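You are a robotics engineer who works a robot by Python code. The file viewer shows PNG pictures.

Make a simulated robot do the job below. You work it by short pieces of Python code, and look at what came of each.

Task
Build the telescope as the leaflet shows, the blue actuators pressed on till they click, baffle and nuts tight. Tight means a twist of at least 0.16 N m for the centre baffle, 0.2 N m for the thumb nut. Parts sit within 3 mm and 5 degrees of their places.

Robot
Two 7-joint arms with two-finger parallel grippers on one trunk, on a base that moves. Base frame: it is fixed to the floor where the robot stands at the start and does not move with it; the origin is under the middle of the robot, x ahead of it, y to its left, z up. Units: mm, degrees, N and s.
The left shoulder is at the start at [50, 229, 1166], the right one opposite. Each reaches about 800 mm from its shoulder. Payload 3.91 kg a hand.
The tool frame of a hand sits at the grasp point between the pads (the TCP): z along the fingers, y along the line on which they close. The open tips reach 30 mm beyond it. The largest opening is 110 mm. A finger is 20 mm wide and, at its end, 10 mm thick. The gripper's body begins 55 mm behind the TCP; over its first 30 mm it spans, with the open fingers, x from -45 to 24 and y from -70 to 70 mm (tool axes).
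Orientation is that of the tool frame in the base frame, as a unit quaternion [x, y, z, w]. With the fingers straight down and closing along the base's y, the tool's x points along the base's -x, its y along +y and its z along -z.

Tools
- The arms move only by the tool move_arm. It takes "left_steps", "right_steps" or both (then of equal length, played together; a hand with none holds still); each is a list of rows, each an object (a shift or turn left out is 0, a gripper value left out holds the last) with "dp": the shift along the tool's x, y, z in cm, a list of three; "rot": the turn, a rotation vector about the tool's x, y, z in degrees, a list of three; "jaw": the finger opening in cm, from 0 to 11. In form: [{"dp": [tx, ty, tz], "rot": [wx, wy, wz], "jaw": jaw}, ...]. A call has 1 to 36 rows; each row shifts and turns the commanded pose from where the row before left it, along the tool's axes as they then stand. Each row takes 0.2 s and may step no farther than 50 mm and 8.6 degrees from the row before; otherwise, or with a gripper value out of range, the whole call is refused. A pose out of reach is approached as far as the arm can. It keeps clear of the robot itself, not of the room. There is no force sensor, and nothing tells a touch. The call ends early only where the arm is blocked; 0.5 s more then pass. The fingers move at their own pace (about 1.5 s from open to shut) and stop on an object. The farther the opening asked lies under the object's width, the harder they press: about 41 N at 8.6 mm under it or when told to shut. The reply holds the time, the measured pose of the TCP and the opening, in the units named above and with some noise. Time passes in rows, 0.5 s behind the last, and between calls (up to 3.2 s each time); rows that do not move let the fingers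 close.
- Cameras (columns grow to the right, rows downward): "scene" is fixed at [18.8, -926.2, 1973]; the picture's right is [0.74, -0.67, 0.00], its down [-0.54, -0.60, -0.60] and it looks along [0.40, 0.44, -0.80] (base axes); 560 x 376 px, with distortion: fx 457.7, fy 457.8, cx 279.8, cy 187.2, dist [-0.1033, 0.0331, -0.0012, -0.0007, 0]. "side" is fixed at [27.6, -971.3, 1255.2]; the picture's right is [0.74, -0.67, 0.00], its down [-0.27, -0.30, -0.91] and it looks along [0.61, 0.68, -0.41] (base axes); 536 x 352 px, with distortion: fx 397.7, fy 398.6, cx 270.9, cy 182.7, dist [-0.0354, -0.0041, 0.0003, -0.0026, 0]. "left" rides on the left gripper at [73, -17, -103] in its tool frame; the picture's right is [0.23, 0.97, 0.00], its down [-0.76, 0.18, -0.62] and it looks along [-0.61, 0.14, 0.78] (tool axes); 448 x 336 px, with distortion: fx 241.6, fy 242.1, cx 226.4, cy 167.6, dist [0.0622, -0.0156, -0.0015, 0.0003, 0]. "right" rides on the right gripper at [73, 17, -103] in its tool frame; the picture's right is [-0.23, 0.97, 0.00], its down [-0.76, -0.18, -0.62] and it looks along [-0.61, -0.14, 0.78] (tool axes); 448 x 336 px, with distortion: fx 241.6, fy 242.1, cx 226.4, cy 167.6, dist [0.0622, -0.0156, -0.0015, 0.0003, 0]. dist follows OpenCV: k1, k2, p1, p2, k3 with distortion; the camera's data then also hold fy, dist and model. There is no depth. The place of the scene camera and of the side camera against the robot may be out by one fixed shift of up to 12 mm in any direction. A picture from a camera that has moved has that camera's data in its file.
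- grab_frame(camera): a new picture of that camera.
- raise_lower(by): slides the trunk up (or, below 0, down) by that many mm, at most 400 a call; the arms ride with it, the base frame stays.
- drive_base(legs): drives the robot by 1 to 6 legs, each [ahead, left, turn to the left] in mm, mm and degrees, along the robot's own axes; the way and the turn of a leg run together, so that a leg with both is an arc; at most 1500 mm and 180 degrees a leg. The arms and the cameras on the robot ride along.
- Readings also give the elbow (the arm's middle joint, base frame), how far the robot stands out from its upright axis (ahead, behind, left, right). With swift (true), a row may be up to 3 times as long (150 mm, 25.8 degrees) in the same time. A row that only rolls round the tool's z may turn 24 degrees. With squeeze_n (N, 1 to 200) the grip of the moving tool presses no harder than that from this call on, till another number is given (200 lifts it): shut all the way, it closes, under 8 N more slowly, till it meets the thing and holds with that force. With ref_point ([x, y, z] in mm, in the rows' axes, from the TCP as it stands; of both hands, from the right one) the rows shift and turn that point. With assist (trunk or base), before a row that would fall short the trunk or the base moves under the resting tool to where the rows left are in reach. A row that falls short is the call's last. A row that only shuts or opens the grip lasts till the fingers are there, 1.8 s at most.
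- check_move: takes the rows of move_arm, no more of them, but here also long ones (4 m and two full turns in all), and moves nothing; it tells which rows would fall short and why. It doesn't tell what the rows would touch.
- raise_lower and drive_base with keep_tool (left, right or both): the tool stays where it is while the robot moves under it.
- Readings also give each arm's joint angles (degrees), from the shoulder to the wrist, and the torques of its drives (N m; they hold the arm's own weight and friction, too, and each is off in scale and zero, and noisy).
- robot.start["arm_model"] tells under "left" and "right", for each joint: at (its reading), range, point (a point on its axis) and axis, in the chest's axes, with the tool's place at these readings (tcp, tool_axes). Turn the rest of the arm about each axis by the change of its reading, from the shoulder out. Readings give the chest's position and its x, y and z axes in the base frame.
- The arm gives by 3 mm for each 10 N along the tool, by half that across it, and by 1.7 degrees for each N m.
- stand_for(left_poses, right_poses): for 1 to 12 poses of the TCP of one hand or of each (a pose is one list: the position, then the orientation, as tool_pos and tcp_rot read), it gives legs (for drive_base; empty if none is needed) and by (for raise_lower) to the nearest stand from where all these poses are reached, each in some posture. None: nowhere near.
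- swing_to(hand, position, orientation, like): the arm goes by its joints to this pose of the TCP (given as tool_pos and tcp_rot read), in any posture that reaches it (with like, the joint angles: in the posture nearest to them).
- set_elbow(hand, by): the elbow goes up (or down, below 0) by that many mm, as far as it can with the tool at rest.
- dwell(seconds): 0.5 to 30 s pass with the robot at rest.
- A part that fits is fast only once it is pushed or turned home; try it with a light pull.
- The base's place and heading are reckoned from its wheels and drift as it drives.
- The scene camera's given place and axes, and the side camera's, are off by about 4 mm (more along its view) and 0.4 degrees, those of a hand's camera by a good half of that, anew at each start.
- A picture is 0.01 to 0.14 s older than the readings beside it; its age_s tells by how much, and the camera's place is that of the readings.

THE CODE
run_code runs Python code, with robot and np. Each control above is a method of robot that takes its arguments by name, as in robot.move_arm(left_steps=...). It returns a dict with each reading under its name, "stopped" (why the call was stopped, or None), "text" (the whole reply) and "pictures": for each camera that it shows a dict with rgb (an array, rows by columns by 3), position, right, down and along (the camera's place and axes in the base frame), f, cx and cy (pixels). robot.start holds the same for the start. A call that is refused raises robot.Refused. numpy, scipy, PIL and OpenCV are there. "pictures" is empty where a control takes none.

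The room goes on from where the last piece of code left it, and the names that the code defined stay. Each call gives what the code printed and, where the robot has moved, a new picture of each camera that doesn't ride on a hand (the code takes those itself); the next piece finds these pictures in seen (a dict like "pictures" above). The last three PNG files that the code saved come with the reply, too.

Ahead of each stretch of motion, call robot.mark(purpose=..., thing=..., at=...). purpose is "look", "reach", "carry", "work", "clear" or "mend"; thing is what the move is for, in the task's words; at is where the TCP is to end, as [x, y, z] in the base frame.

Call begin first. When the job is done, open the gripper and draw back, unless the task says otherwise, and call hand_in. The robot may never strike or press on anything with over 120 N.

Request:
begin()

```text
The code runs in /workdir/runs/start0.
t: 0.0
left_tool_pos: [412.8, -53.0, 1126.7]
left_tcp_rot: [0.001, 1.0, 0.0, 0.0]
left_grip_width: 110.2
left_joint angles: [107.2, 4.9, -83.5, 83.0, 106.3, -99.6, 80.6]
left_joint torques: [11.15, 1.51, 6.27, -1.39, 0.01, -0.05, -0.15]
left_elbow: [346.0, 233.5, 1259.5]
right_tool_pos: [315.1, -402.4, 1104.1]
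right_tcp_rot: [0.0, 1.0, 0.0, 0.0]
right_grip_width: 110.0
right_joint angles: [50.8, 87.1, -23.5, 119.5, -77.4, 114.5, -146.0]
right_joint torques: [5.44, 5.31, 5.87, -0.12, 0.11, 0.1, -0.02]
right_elbow: [79.7, -539.4, 1163.9]
trunk travel left (down, up): [-386.0, 117.0]
robot x, y, heading: [-0.4, -0.8, -0.1]
stands out: [458.0, 295.0, 295.0, 601.0]
chest position: [1.5, -0.4, 1165.8]
chest axes: [[1.0, 0.0, 0.0], [0.0, 1.0, 0.0], [0.0, 0.0, 1.0]]
at 0 s; pictures: scene, side
```

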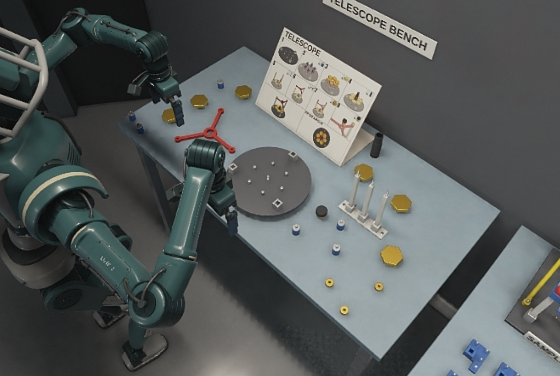

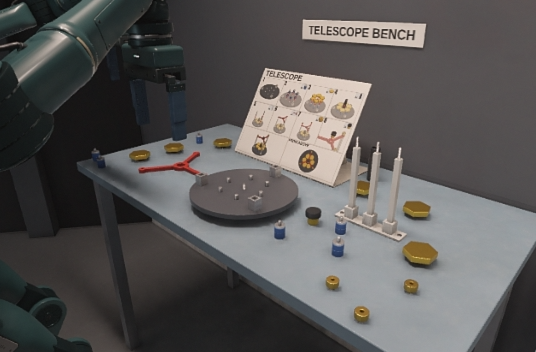

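```python
import cv2, json
from PIL import Image
print(robot.start.keys())
print({k:v for k,v in robot.start.items() if k not in ('pictures',)})
P={}
for c in ['scene','side','left','right']:
    r=robot.grab_frame(camera=c)
    p=r['pictures'][c]; P[c]=p
    print(c,{k:v for k,v in p.items() if k!='rgb'})
def up(im,s,name):
    Image.fromarray(im).resize((int(im.shape[1]*s),int(im.shape[0]*s)),Image.LANCZOS).save(name)
up(P['left']['rgb'],2.5,'l.png'); up(P['right']['rgb'],2.5,'r.png'); up(P['scene']['rgb'],3,'s.png')
```

```text
dict_keys(['stopped', 'text', 't', 'left_tool_pos', 'left_tcp_rot', 'left_grip_width', 'left_joint angles', 'left_joint torques', 'left_elbow', 'right_tool_pos', 'right_tcp_rot', 'right_grip_width', 'right_joint angles', 'right_joint torques', 'right_elbow', 'trunk travel left (down, up)', 'robot x, y, heading', 'stands out', 'chest position', 'chest axes', 'pictures', 'arm_model'])
{'stopped': None, 'text': 't: 0.0\nleft_tool_pos: [412.8, -53.0, 1126.7]\nleft_tcp_rot: [0.001, 1.0, 0.0, 0.0]\nleft_grip_width: 110.2\nleft_joint angles: [107.2, 4.9, -83.5, 83.0, 106.3, -99.6, 80.6]\nleft_joint torques: [11.15, 1.51, 6.27, -1.39, 0.01, -0.05, -0.15]\nleft_elbow: [346.0, 233.5, 1259.5]\nright_tool_pos: [315.1, -402.4, 1104.1]\nright_tcp_rot: [0.0, 1.0, 0.0, 0.0]\nright_grip_width: 110.0\nright_joint angles: [50.8, 87.1, -23.5, 119.5, -77.4, 114.5, -146.0]\nright_joint torques: [5.44, 5.31, 5.87, -0.12, 0.11, 0.1, -0.02]\nright_elbow: [79.7, -539.4, 1163.9]\ntrunk travel left (down, up): [-386.0, 117.0]\nrobot x, y, heading: [-0.4, -0.8, -0.1]\nstands out: [458.0, 295.0, 295.0, 601.0]\nchest position: [1.5, -0.4, 1165.8]\nchest axes: [[1.0, 0.0, 0.0], [0.0, 1.0, 0.0], [0.0, 0.0, 1.0]]', 't': 0.0, 'left_tool_pos': [412.8, -53.0, 1126.7], 'left_tcp_rot':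 [0.001, 1.0, 0.0, 0.0], 'left_grip_width': 110.2, 'left_joint angles': [107.2, 4.9, -83.5, 83.0, 106.3, -99.6, 80.6], 'left_joint torques': [11.15, 1.51, 6.27, -1.39, 0.01, -0.05, -0.15], 'left_elbow': [346.0, 233.5, 1259.5], 'right_tool_pos': [315.1, -402.4, 1104.1], 'right_tcp_rot': [0.0, 1.0, 0.0, 0.0], 'right_grip_width': 110.0, 'right_joint angles': [50.8, 87.1, -23.5, 119.5, -77.4, 114.5, -146.0], 'right_joint torques': [5.44, 5.31, 5.87, -0.12, 0.11, 0.1, -0.02], 'right_elbow': [79.7, -539.4, 1163.9], 'trunk travel left (down, up)': [-386.0, 117.0], 'robot x, y, heading': [-0.4, -0.8, -0.1], 'stands out': [458.0, 295.0, 295.0, 601.0], 'chest position': [1.5, -0.4, 1165.8], 'chest axes': [[1.0, 0.0, 0.0], [0.0, 1.0, 0.0], [0.0, 0.0, 1.0]], 'arm_model': {'left': {'at': [107.22, 4.86, -83.52, 83.04, 106.31, -99.63, 80.6], 'range': [[-66.0, 170.0], [-23.0, 147.0], [-147.0, 147.0], [2.0, 144.0], [-164.0, 164.0], [-115.0, 115.0], [-172.0, 172.0]], 'point': [[50.0, 164.6, 0.0], [50.0, 229.0, 0.0], [138.5, 236.9, 27.4], [346.0, 235.4, 94.1], [380.3, 146.2, 115.7], [413.3, -52.2, 149.9], [413.3, -52.2, 94.9]], 'axis': [[0.0, -1.0, 0.0], [-0.296, 0.0, 0.9552], [-0.9517, -0.0847, -0.295], [0.3033, -0.1125, -0.9462], [-0.1618, 0.9725, -0.1675], [-0.9864, -0.1641, 0.0002], [0.0001, 0.0002, 1.0]], 'slides': [False, False, False, False, False, False, False], 'tcp': [413.3, -52.3, -40.1], 'tool_axes': [[-1.0, -0.0008, 0.0001], [-0.0008, 1.0, -0.0002], [-0.0001, -0.0002, -1.0]]}, 'right': {'at': [50.8, 87.15, -23.52, 119.53, -77.4, 114.49, -145.96], 'range': [[-66.0, 170.0], [-23.0, 147.0], [-147.0, 147.0], [2.0, 144.0], [-164.0, 164.0], [-115.0, 115.0], [-172.0, 172.0]], 'point': [[50.0, -164.6, 0.0], [50.0, -229.0, 0.0], [53.6, -321.9, -2.9], [79.7, -538.2, -0.6], [161.5, -506.5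, 43.2], [315.3, -402.6, 127.8], [315.4, -402.6, 72.8]], 'axis': [[0.0, -1.0, 0.0], [-0.632, 0.0, -0.775], [0.0385, -0.9988, -0.0314], [-0.4576, -0.0456, 0.888], [0.754, 0.5095, 0.4147], [-0.5598, 0.8287, -0.0003], [0.0003, -0.0002, -1.0]], 'slides': [False, False, False, False, False, False, False], 'tcp': [315.4, -402.6, -62.2], 'tool_axes': [[-1.0, 0.0, -0.0003], [0.0, 1.0, -0.0002], [0.0003, -0.0002, -1.0]]}}}
scene {'position': array([  18.8, -926.2, 1973. ]), 'right': array([ 0.7416, -0.6709,  0.    ]), 'down': array([-0.5391, -0.5959, -0.5952]), 'along': array([ 0.3993,  0.4414, -0.8036]), 'f': 457.7, 'cx': 279.8, 'cy': 187.2, 'fy': 457.8, 'dist': array([-0.1033,  0.0331, -0.0012, -0.0007,  0.    ]), 'model': 'radial', 'age_s': 0.042}
side {'position': array([  27.6, -971.3, 1255.2]), 'right': array([ 0.7399, -0.6727,  0.    ]), 'down': array([-0.2728, -0.3001, -0.9141]), 'along': array([ 0.6149,  0.6763, -0.4056]), 'f': 397.7, 'cx': 270.9, 'cy': 182.7, 'fy': 398.6, 'dist': array([-0.0354, -0.0041,  0.0003, -0.0026,  0.    ]), 'model': 'radial', 'age_s': 0.042}
left {'position': array([ 342.2,  -68.4, 1228.7]), 'right': array([-0.2283,  0.9736,  0.    ]), 'down': array([0.7615, 0.1786, 0.6232]), 'along': array([ 0.6067,  0.1422, -0.7821]), 'f': 241.6, 'cx': 226.4, 'cy': 167.6, 'fy': 242.1, 'dist': array([ 0.0622, -0.0156, -0.0015,  0.0003,  0.    ]), 'model': 'radial', 'age_s': 0.036}
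right {'position': array([ 243.4, -385. , 1205.9]), 'right': array([ 2.280e-01,  9.736e-01, -2.000e-04]), 'down': array([ 0.7615, -0.1782,  0.6232]), 'along': array([ 0.6066, -0.1422, -0.7822]), 'f': 241.6, 'cx': 226.4, 'cy': 167.6, 'fy': 242.1, 'dist': array([ 0.0622, -0.0156, -0.0015,  0.0003,  0.    ]), 'model': 'radial', 'age_s': 0.024}
at 0 s; pictures: l.png, r.png, s.png
```

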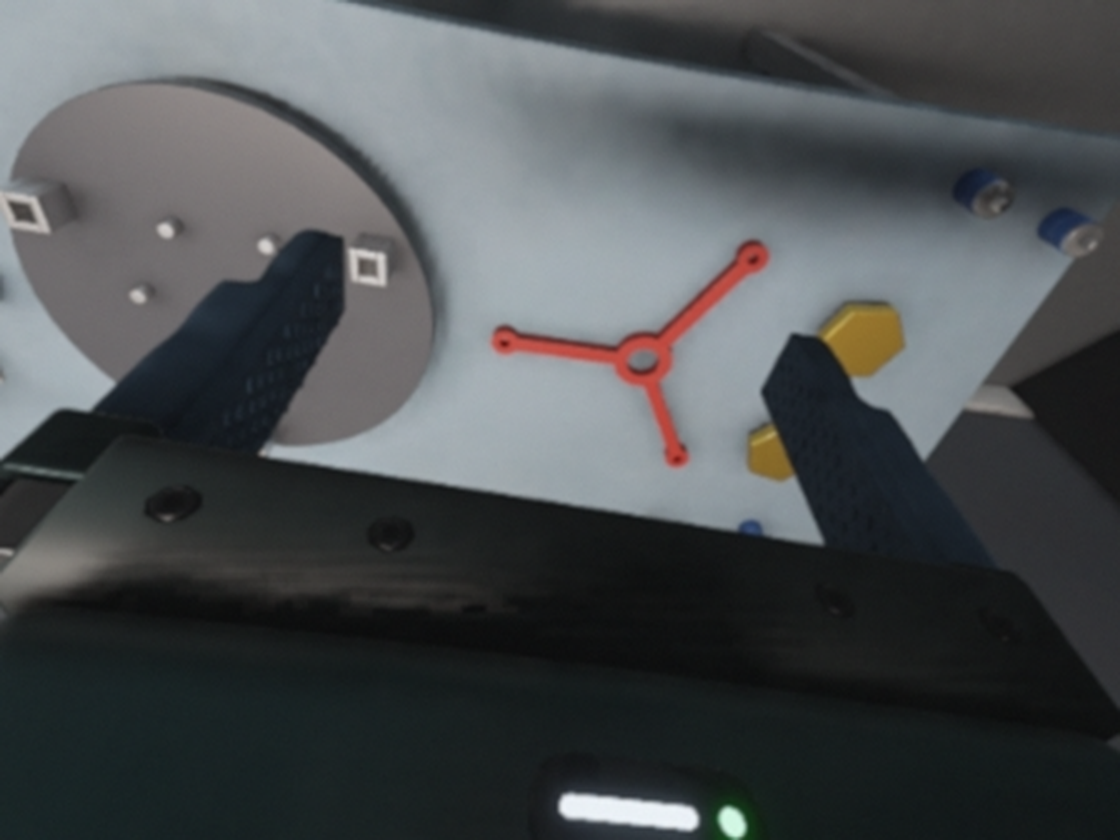

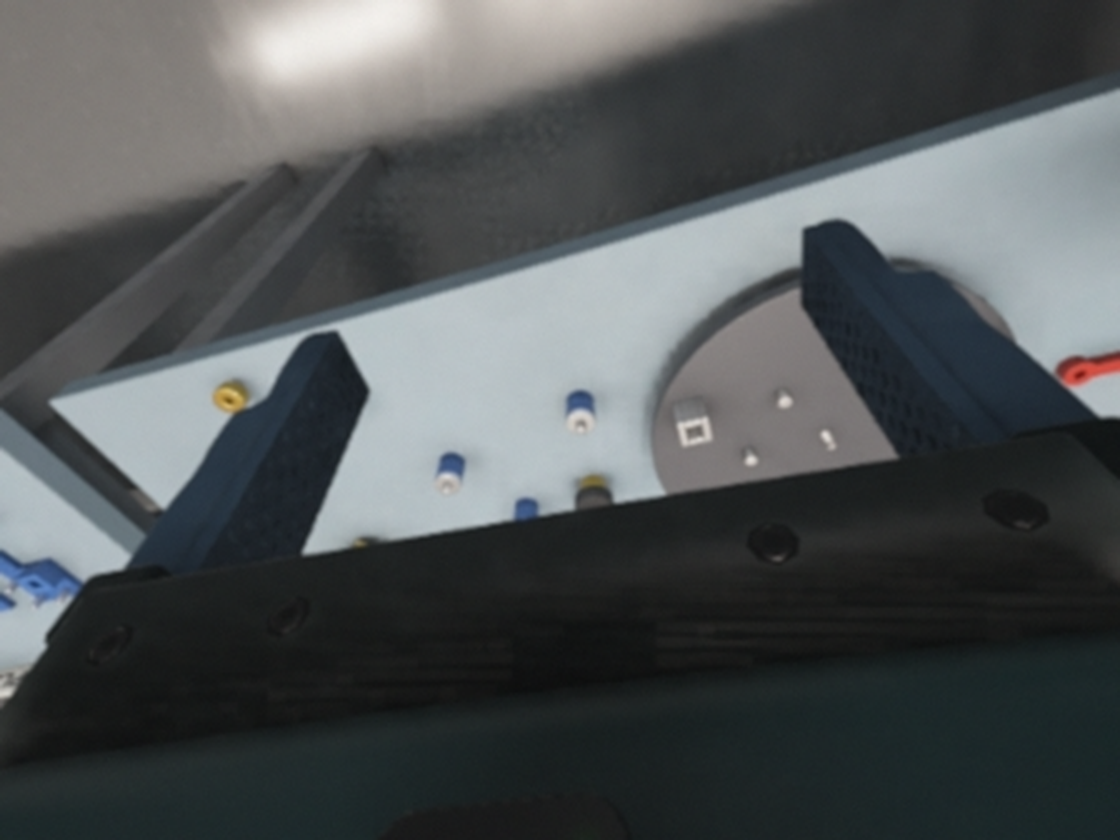

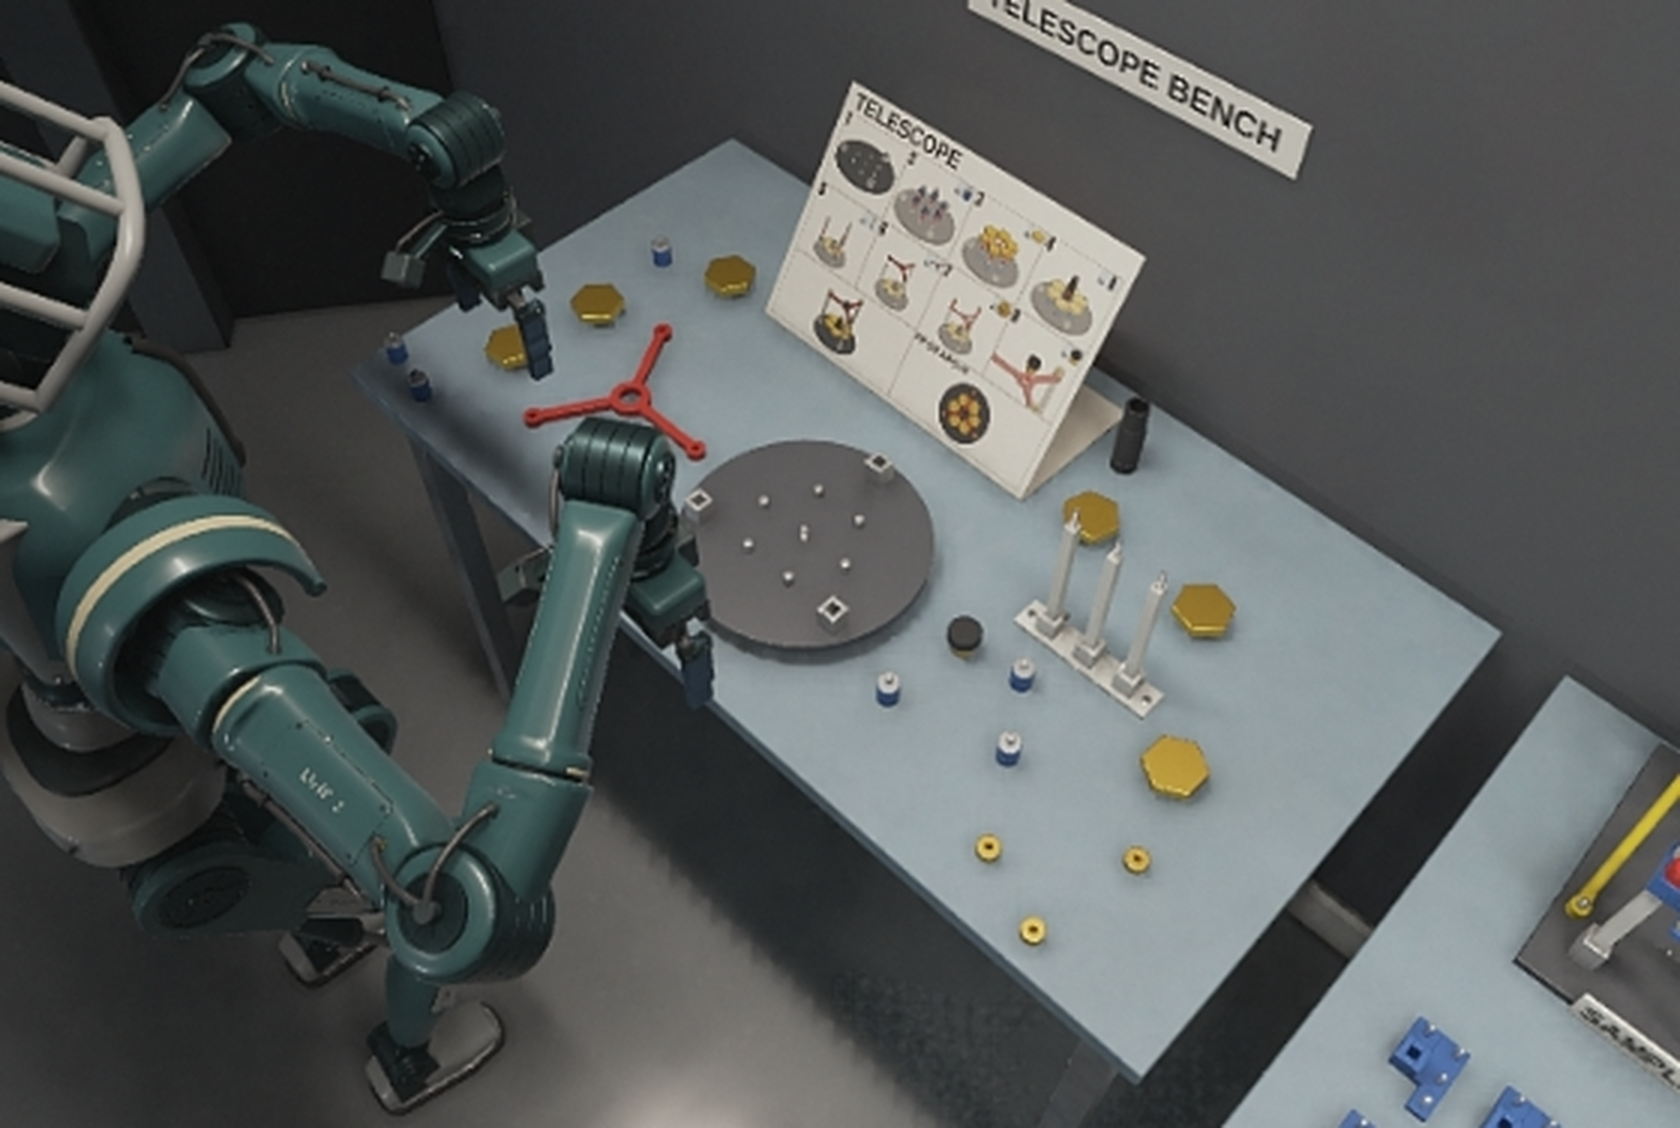

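```python
def stack(c,n=8):
    ims=[];p=None
    for i in range(n):
        r=robot.grab_frame(camera=c); p=r['pictures'][c]; ims.append(p['rgb'].astype(np.float32))
    q=dict(p); q['rgb']=np.mean(ims,0); q['r']=r
    return q
def crop(p,x0,y0,x1,y1,s,name,gamma=1.0,sharp=0,grid=0):
    im=p['rgb'] if isinstance(p,dict) else p
    im=im[y0:y1,x0:x1].astype(np.float32)
    im=cv2.resize(im,None,fx=s,fy=s,interpolation=cv2.INTER_CUBIC)
    if sharp:
        im=im+sharp*(im-cv2.GaussianBlur(im,(0,0),s*1.0))
    im=255*(np.clip(im,0,255)/255)**gamma
    im=np.ascontiguousarray(im.astype(np.uint8))
    if grid:
        for x in range((x0+grid-1)//grid*grid,x1,grid):
            X=int((x-x0+0.5)*s); cv2.line(im,(X,0),(X,8),(255,255,0),1); cv2.putText(im,str(x),(X-10,20),0,0.4,(255,255,0),1)
        for y in range((y0+grid-1)//grid*grid,y1,grid):
            Y=int((y-y0+0.5)*s); cv2.line(im,(0,Y),(8,Y),(255,255,0),1); cv2.putText(im,str(y),(10,Y+4),0,0.4,(255,255,0),1)
    if name: Image.fromarray(im).save(name)
    return im
S0=stack('scene',16); D0=stack('side',16); L0=stack('left',8); R0=stack('right',8)
print(S0['r']['t'])
crop(S0,250,20,390,170,9,'a.png',sharp=1)
crop(D0,230,60,380,190,9,'b.png',sharp=1)
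crop(D0,70,110,470,340,4,'c.png',sharp=0.5,grid=20)
```

```text
Traceback (most recent call last):
  File "code2", line 24, in <module>
    print(S0['r']['t'])
          ~~~~~~~^^^^^
KeyError: 't'
at 0 s; pictures: none, as the robot has not moved
```

```python
print(S0['r'].keys(), S0['r']['text'])
crop(S0,250,20,390,170,9,'a.png',sharp=1)
crop(D0,230,60,380,190,9,'b.png',sharp=1)
crop(D0,70,110,470,340,4,'c.png',sharp=0.5,grid=20)
```

```text
dict_keys(['stopped', 'text', 'taken', 'pictures']) taken
at 0 s; pictures: a.png, b.png, c.png
```

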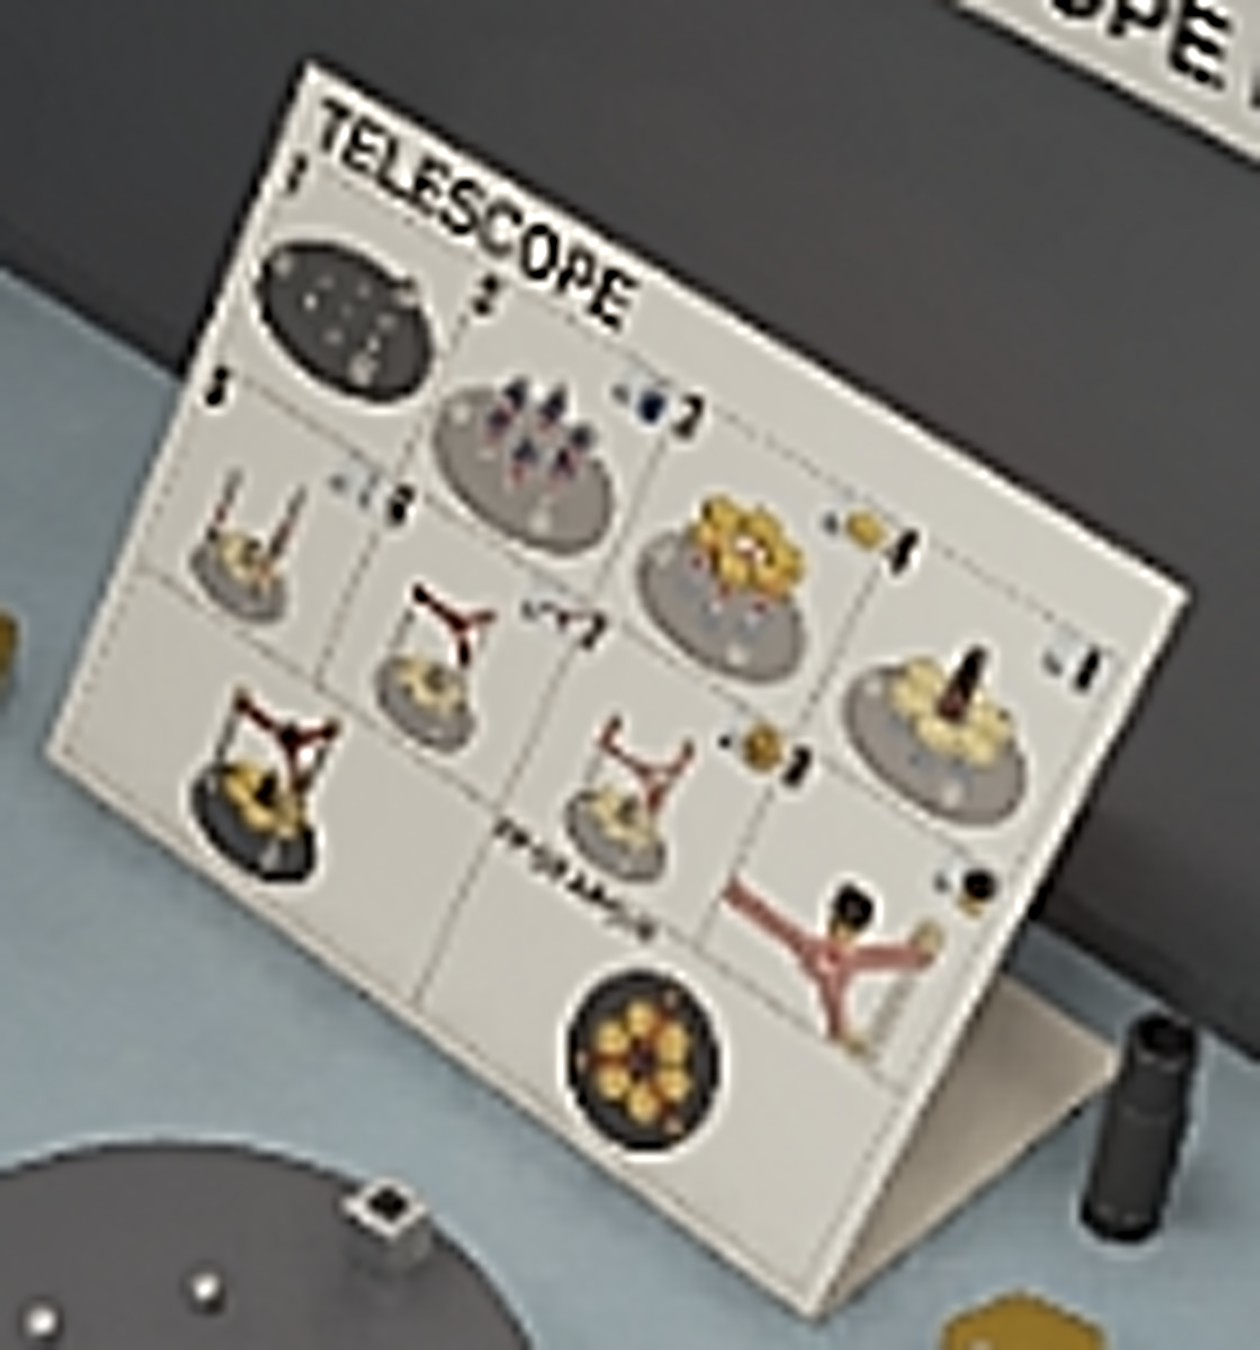

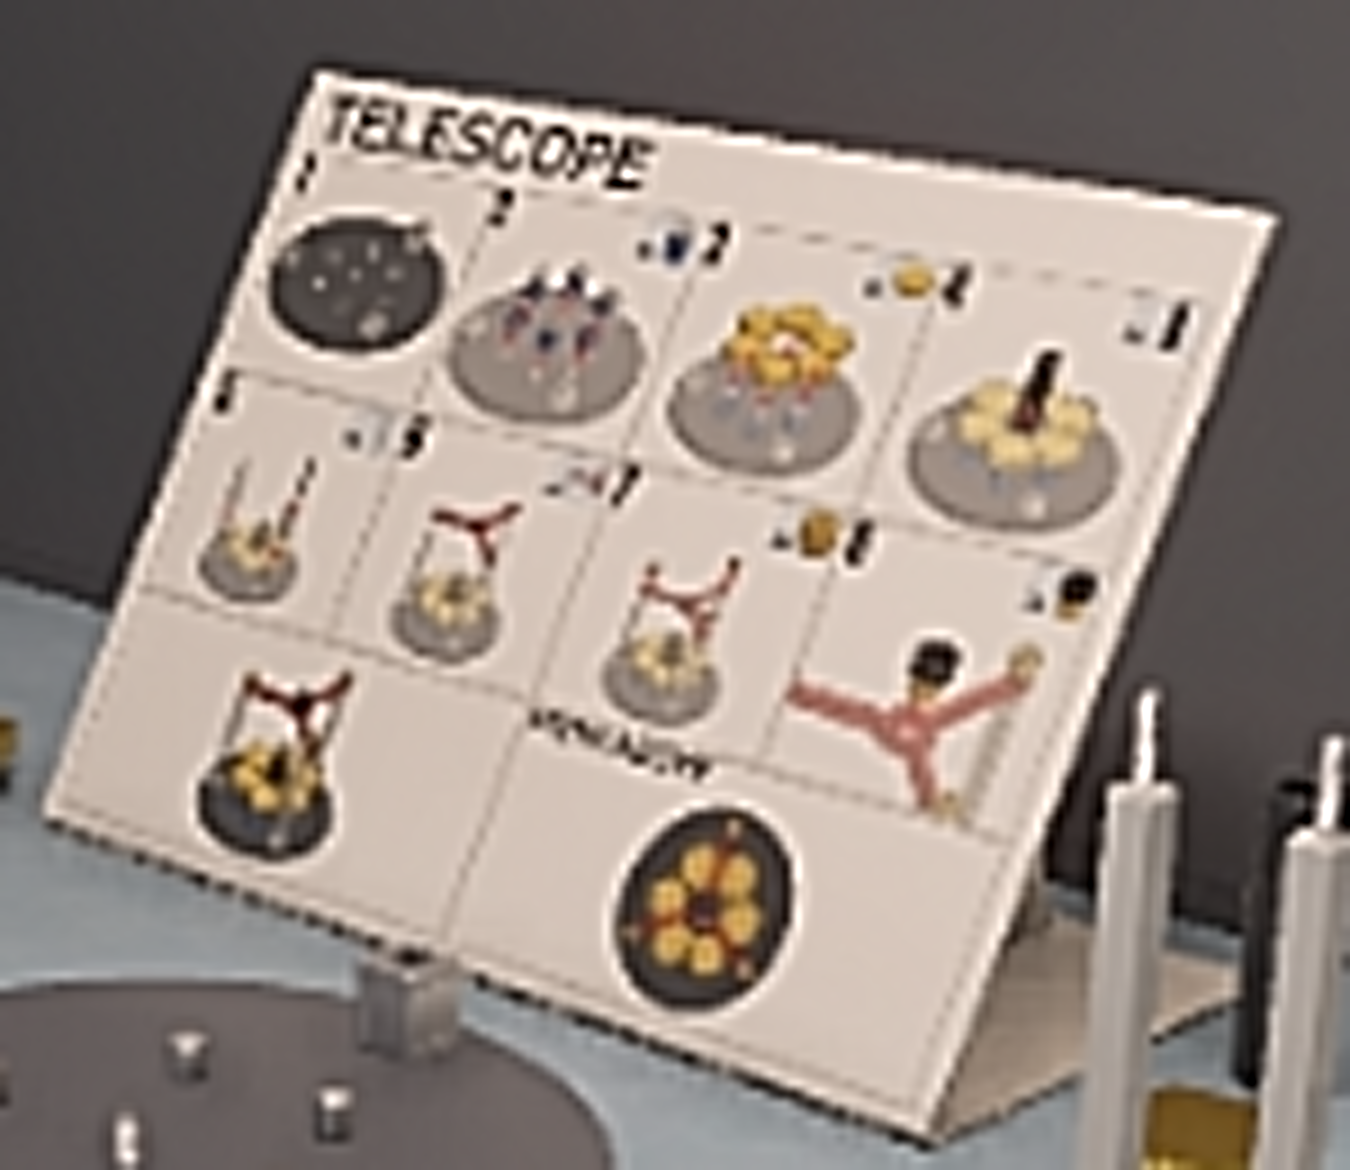

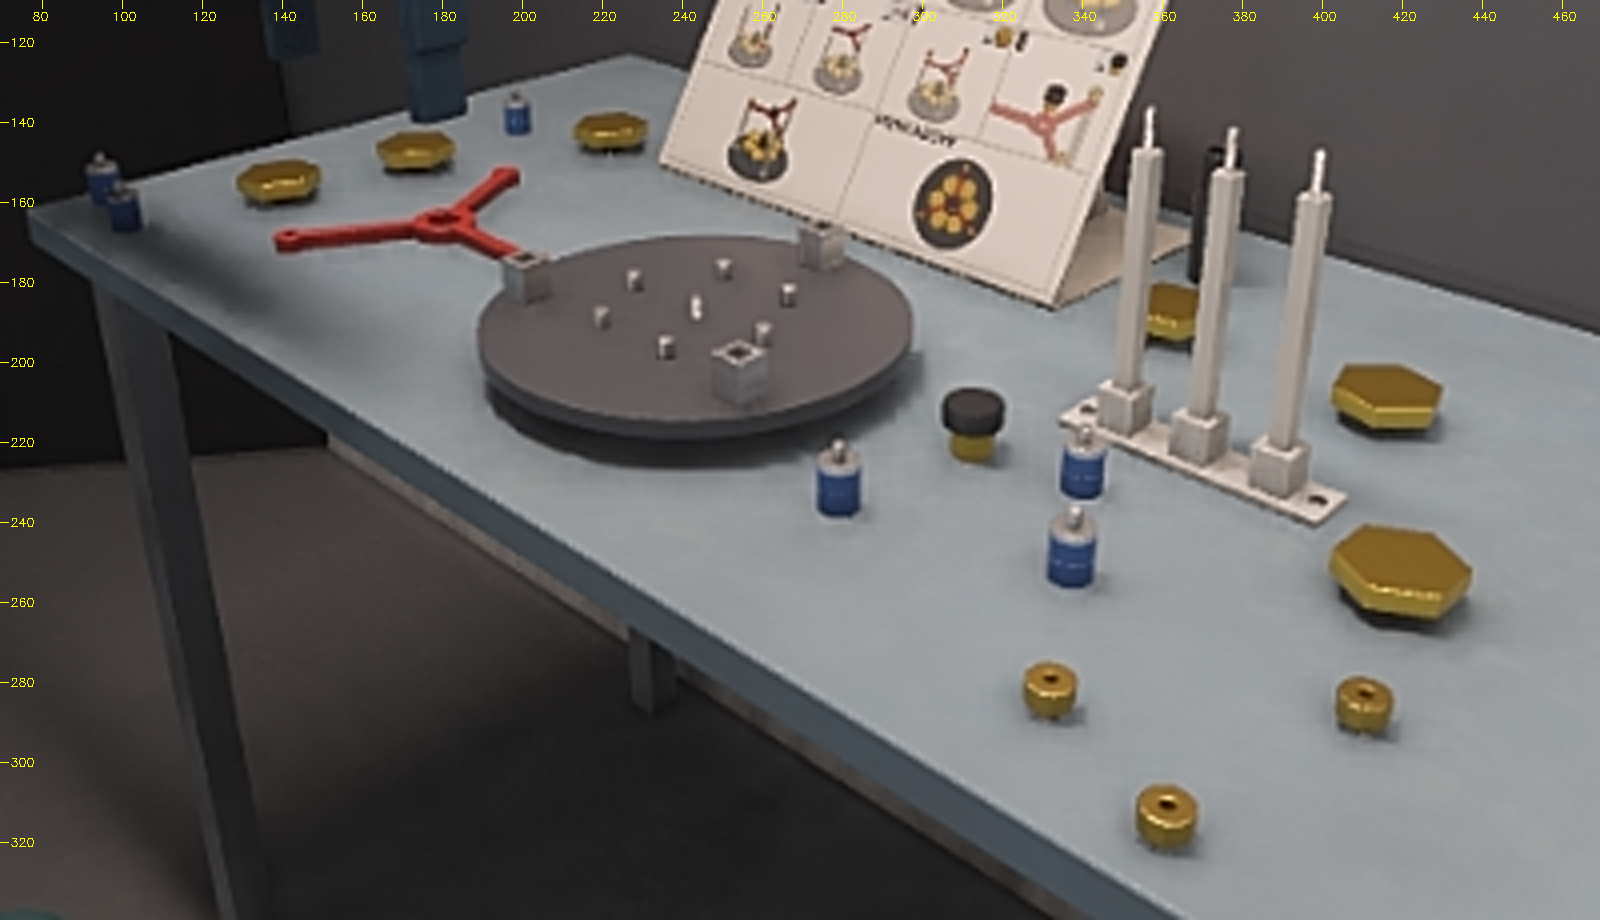

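```python
crop(S0,220,135,345,240,11,'a.png',sharp=0.5,grid=10)
crop(S0,280,120,430,325,7,'b.png',sharp=0.5,grid=10)
crop(S0,110,65,265,165,9,'c.png',sharp=0.5,grid=10)
```

```text
at 0 s; pictures: a.png, b.png, c.png
```

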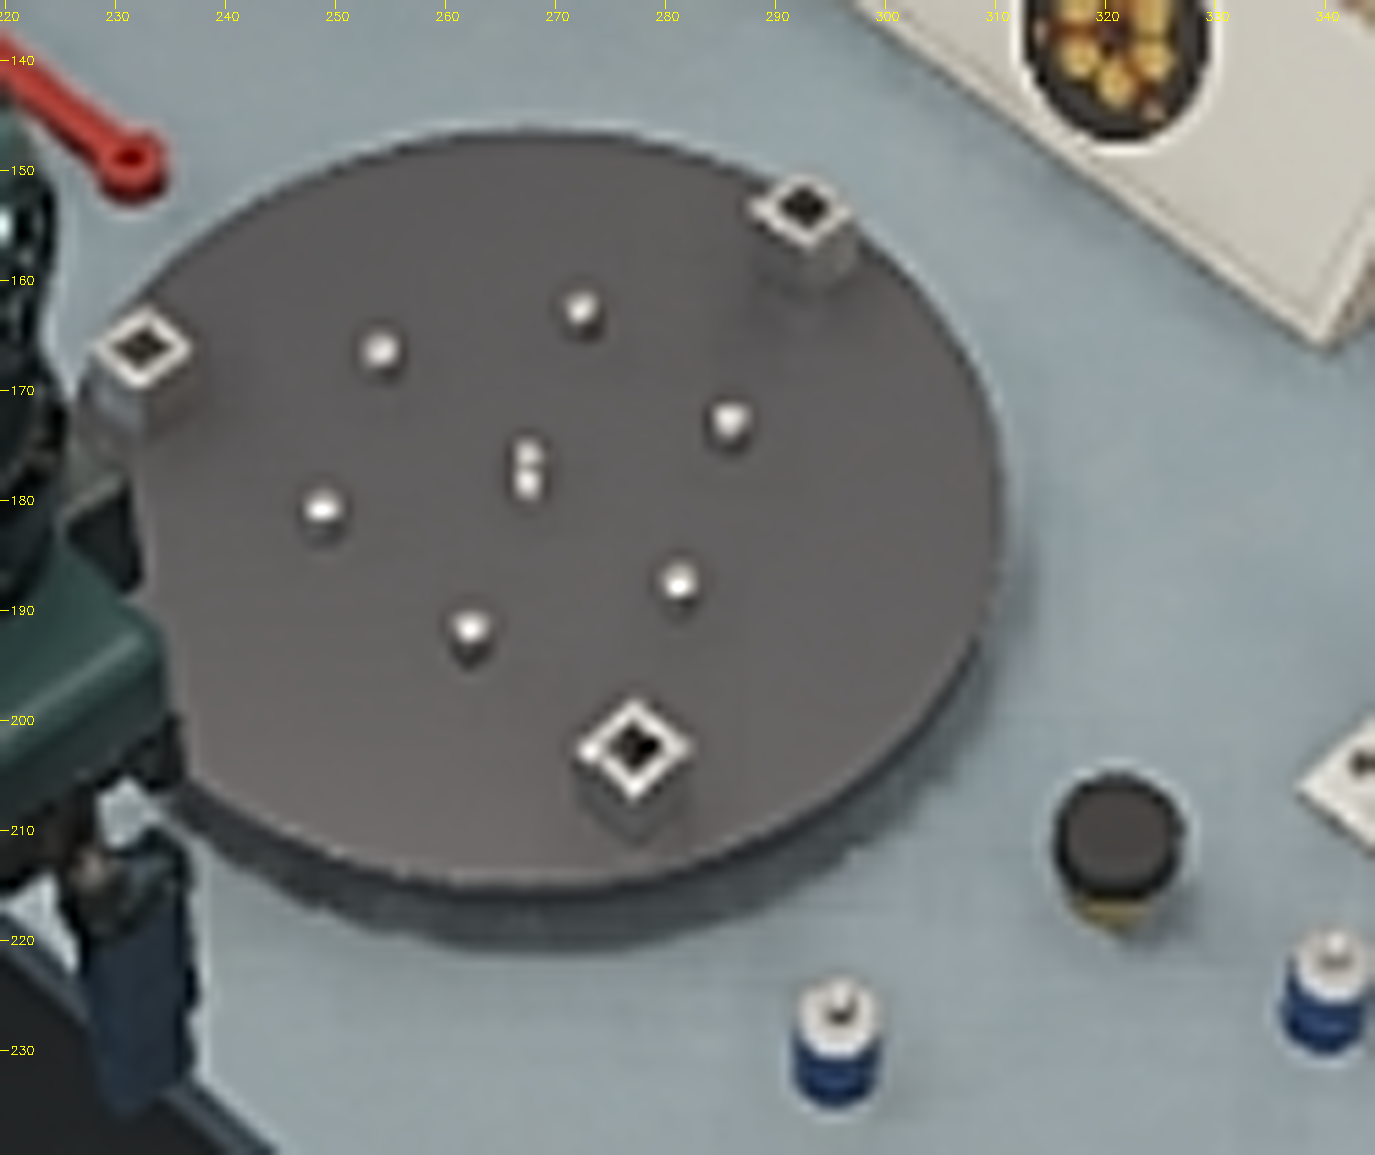

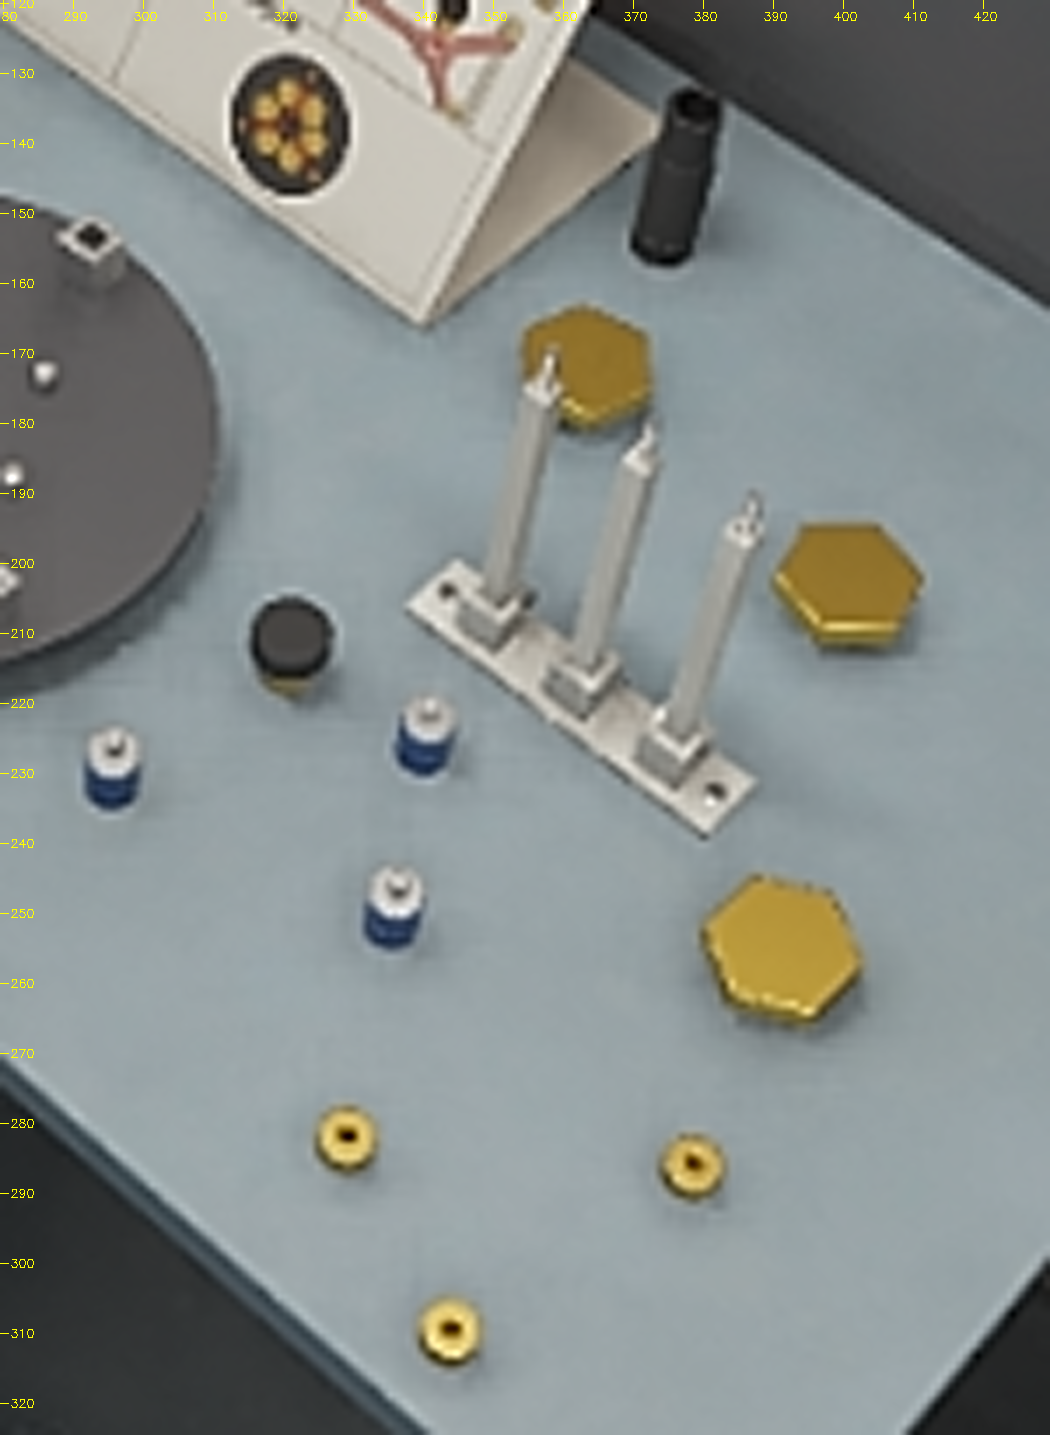

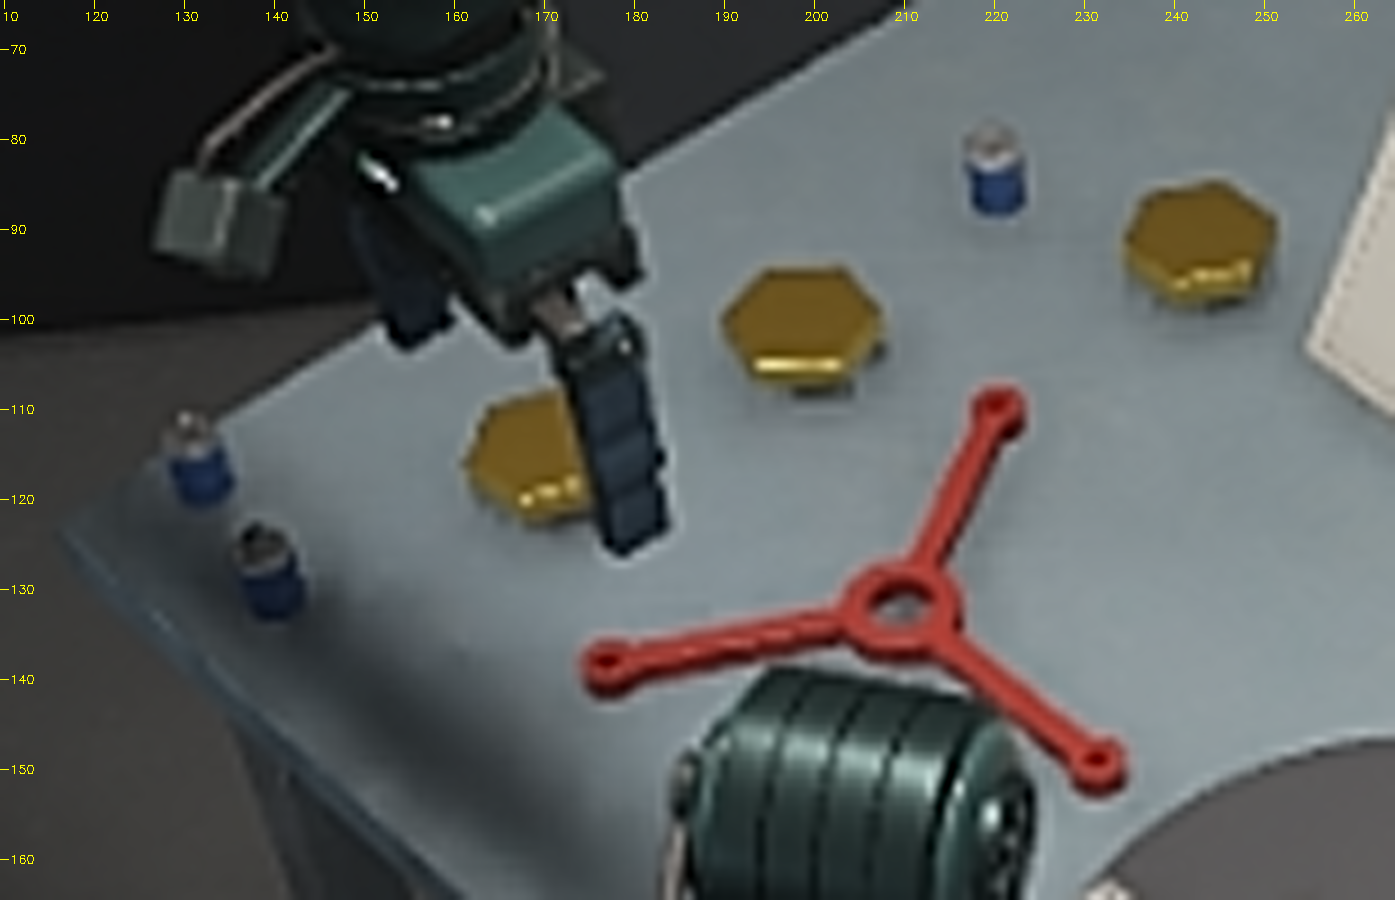

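```python
crop(D0,180,155,330,245,10,'a.png',sharp=0.5,grid=10)
crop(D0,300,125,450,330,7,'b.png',sharp=0.5,grid=10)
crop(D0,75,120,245,190,9,'c.png',sharp=0.5,grid=10)
```

```text
at 0 s; pictures: a.png, b.png, c.png
```

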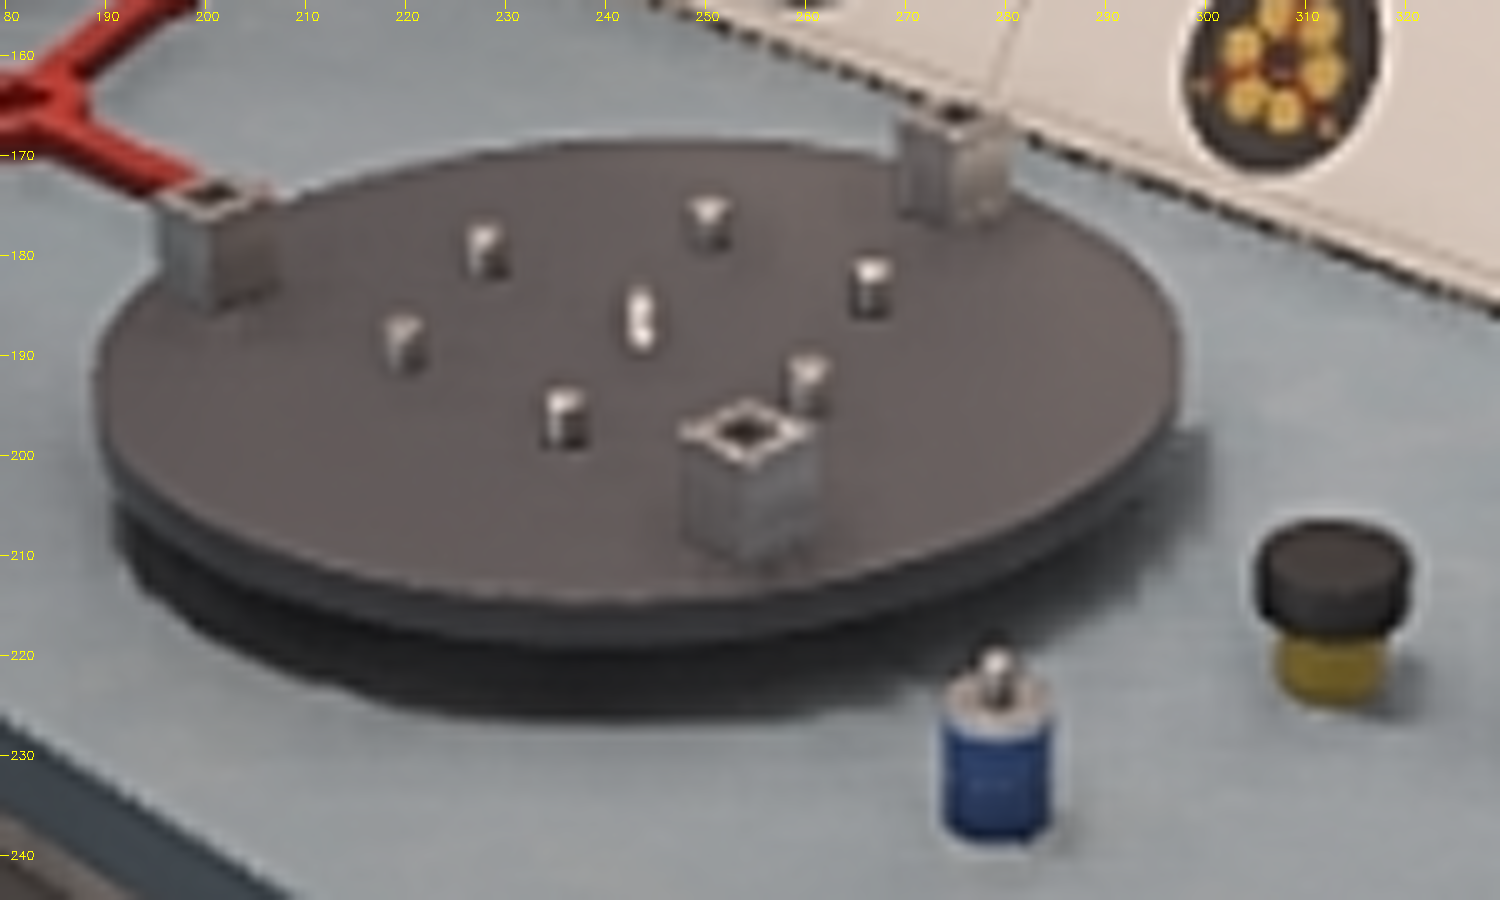

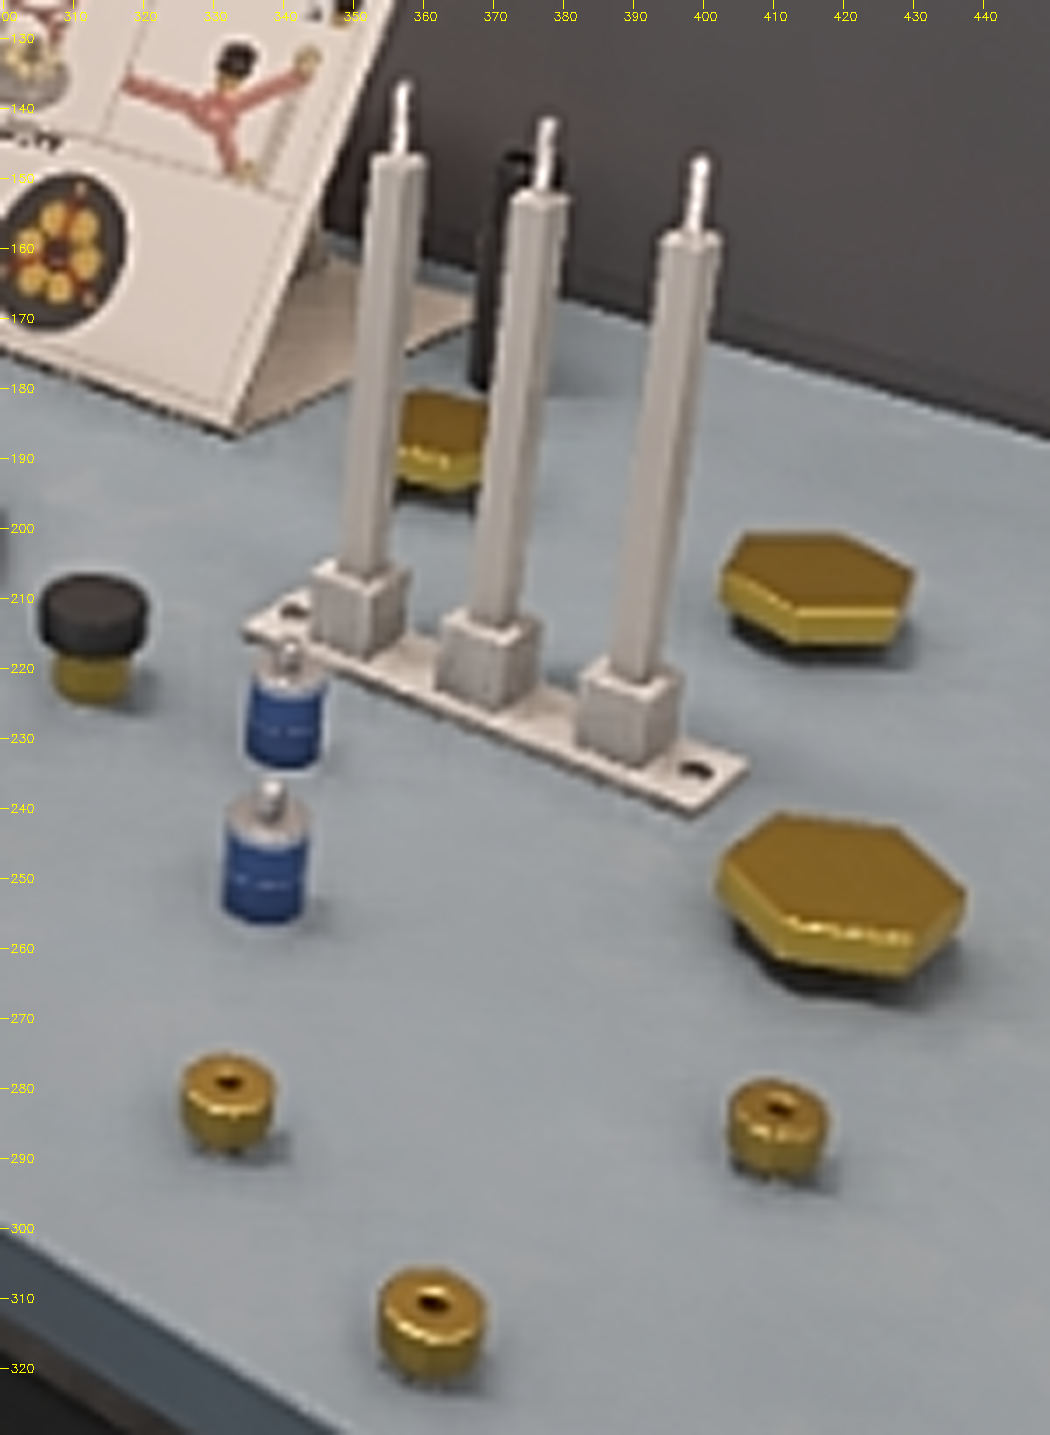

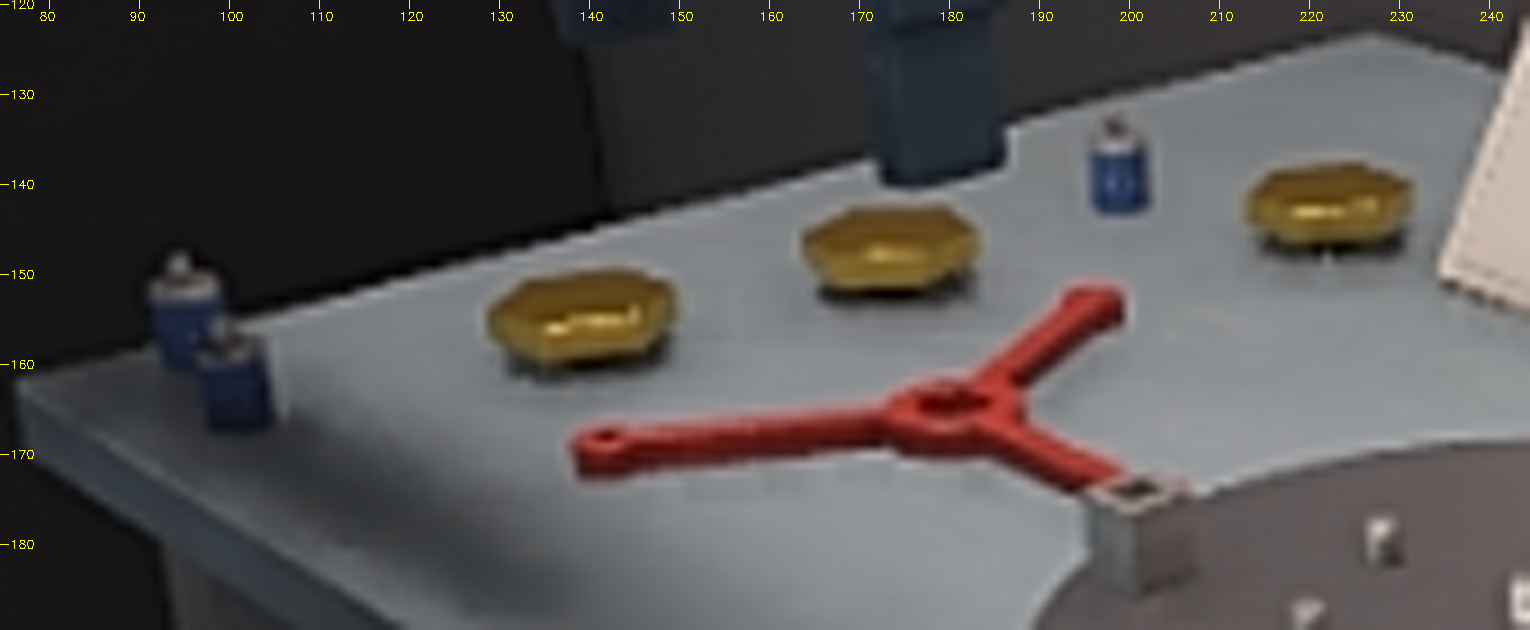

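```python
crop(L0,0,20,220,190,7,'a.png',sharp=0.5,grid=10)
crop(L0,190,50,448,220,6,'b.png',sharp=0.5,grid=10)
crop(R0,160,90,448,220,5,'c.png',sharp=0.5,grid=10)
```

```text
at 0 s; pictures: a.png, b.png, c.png
```

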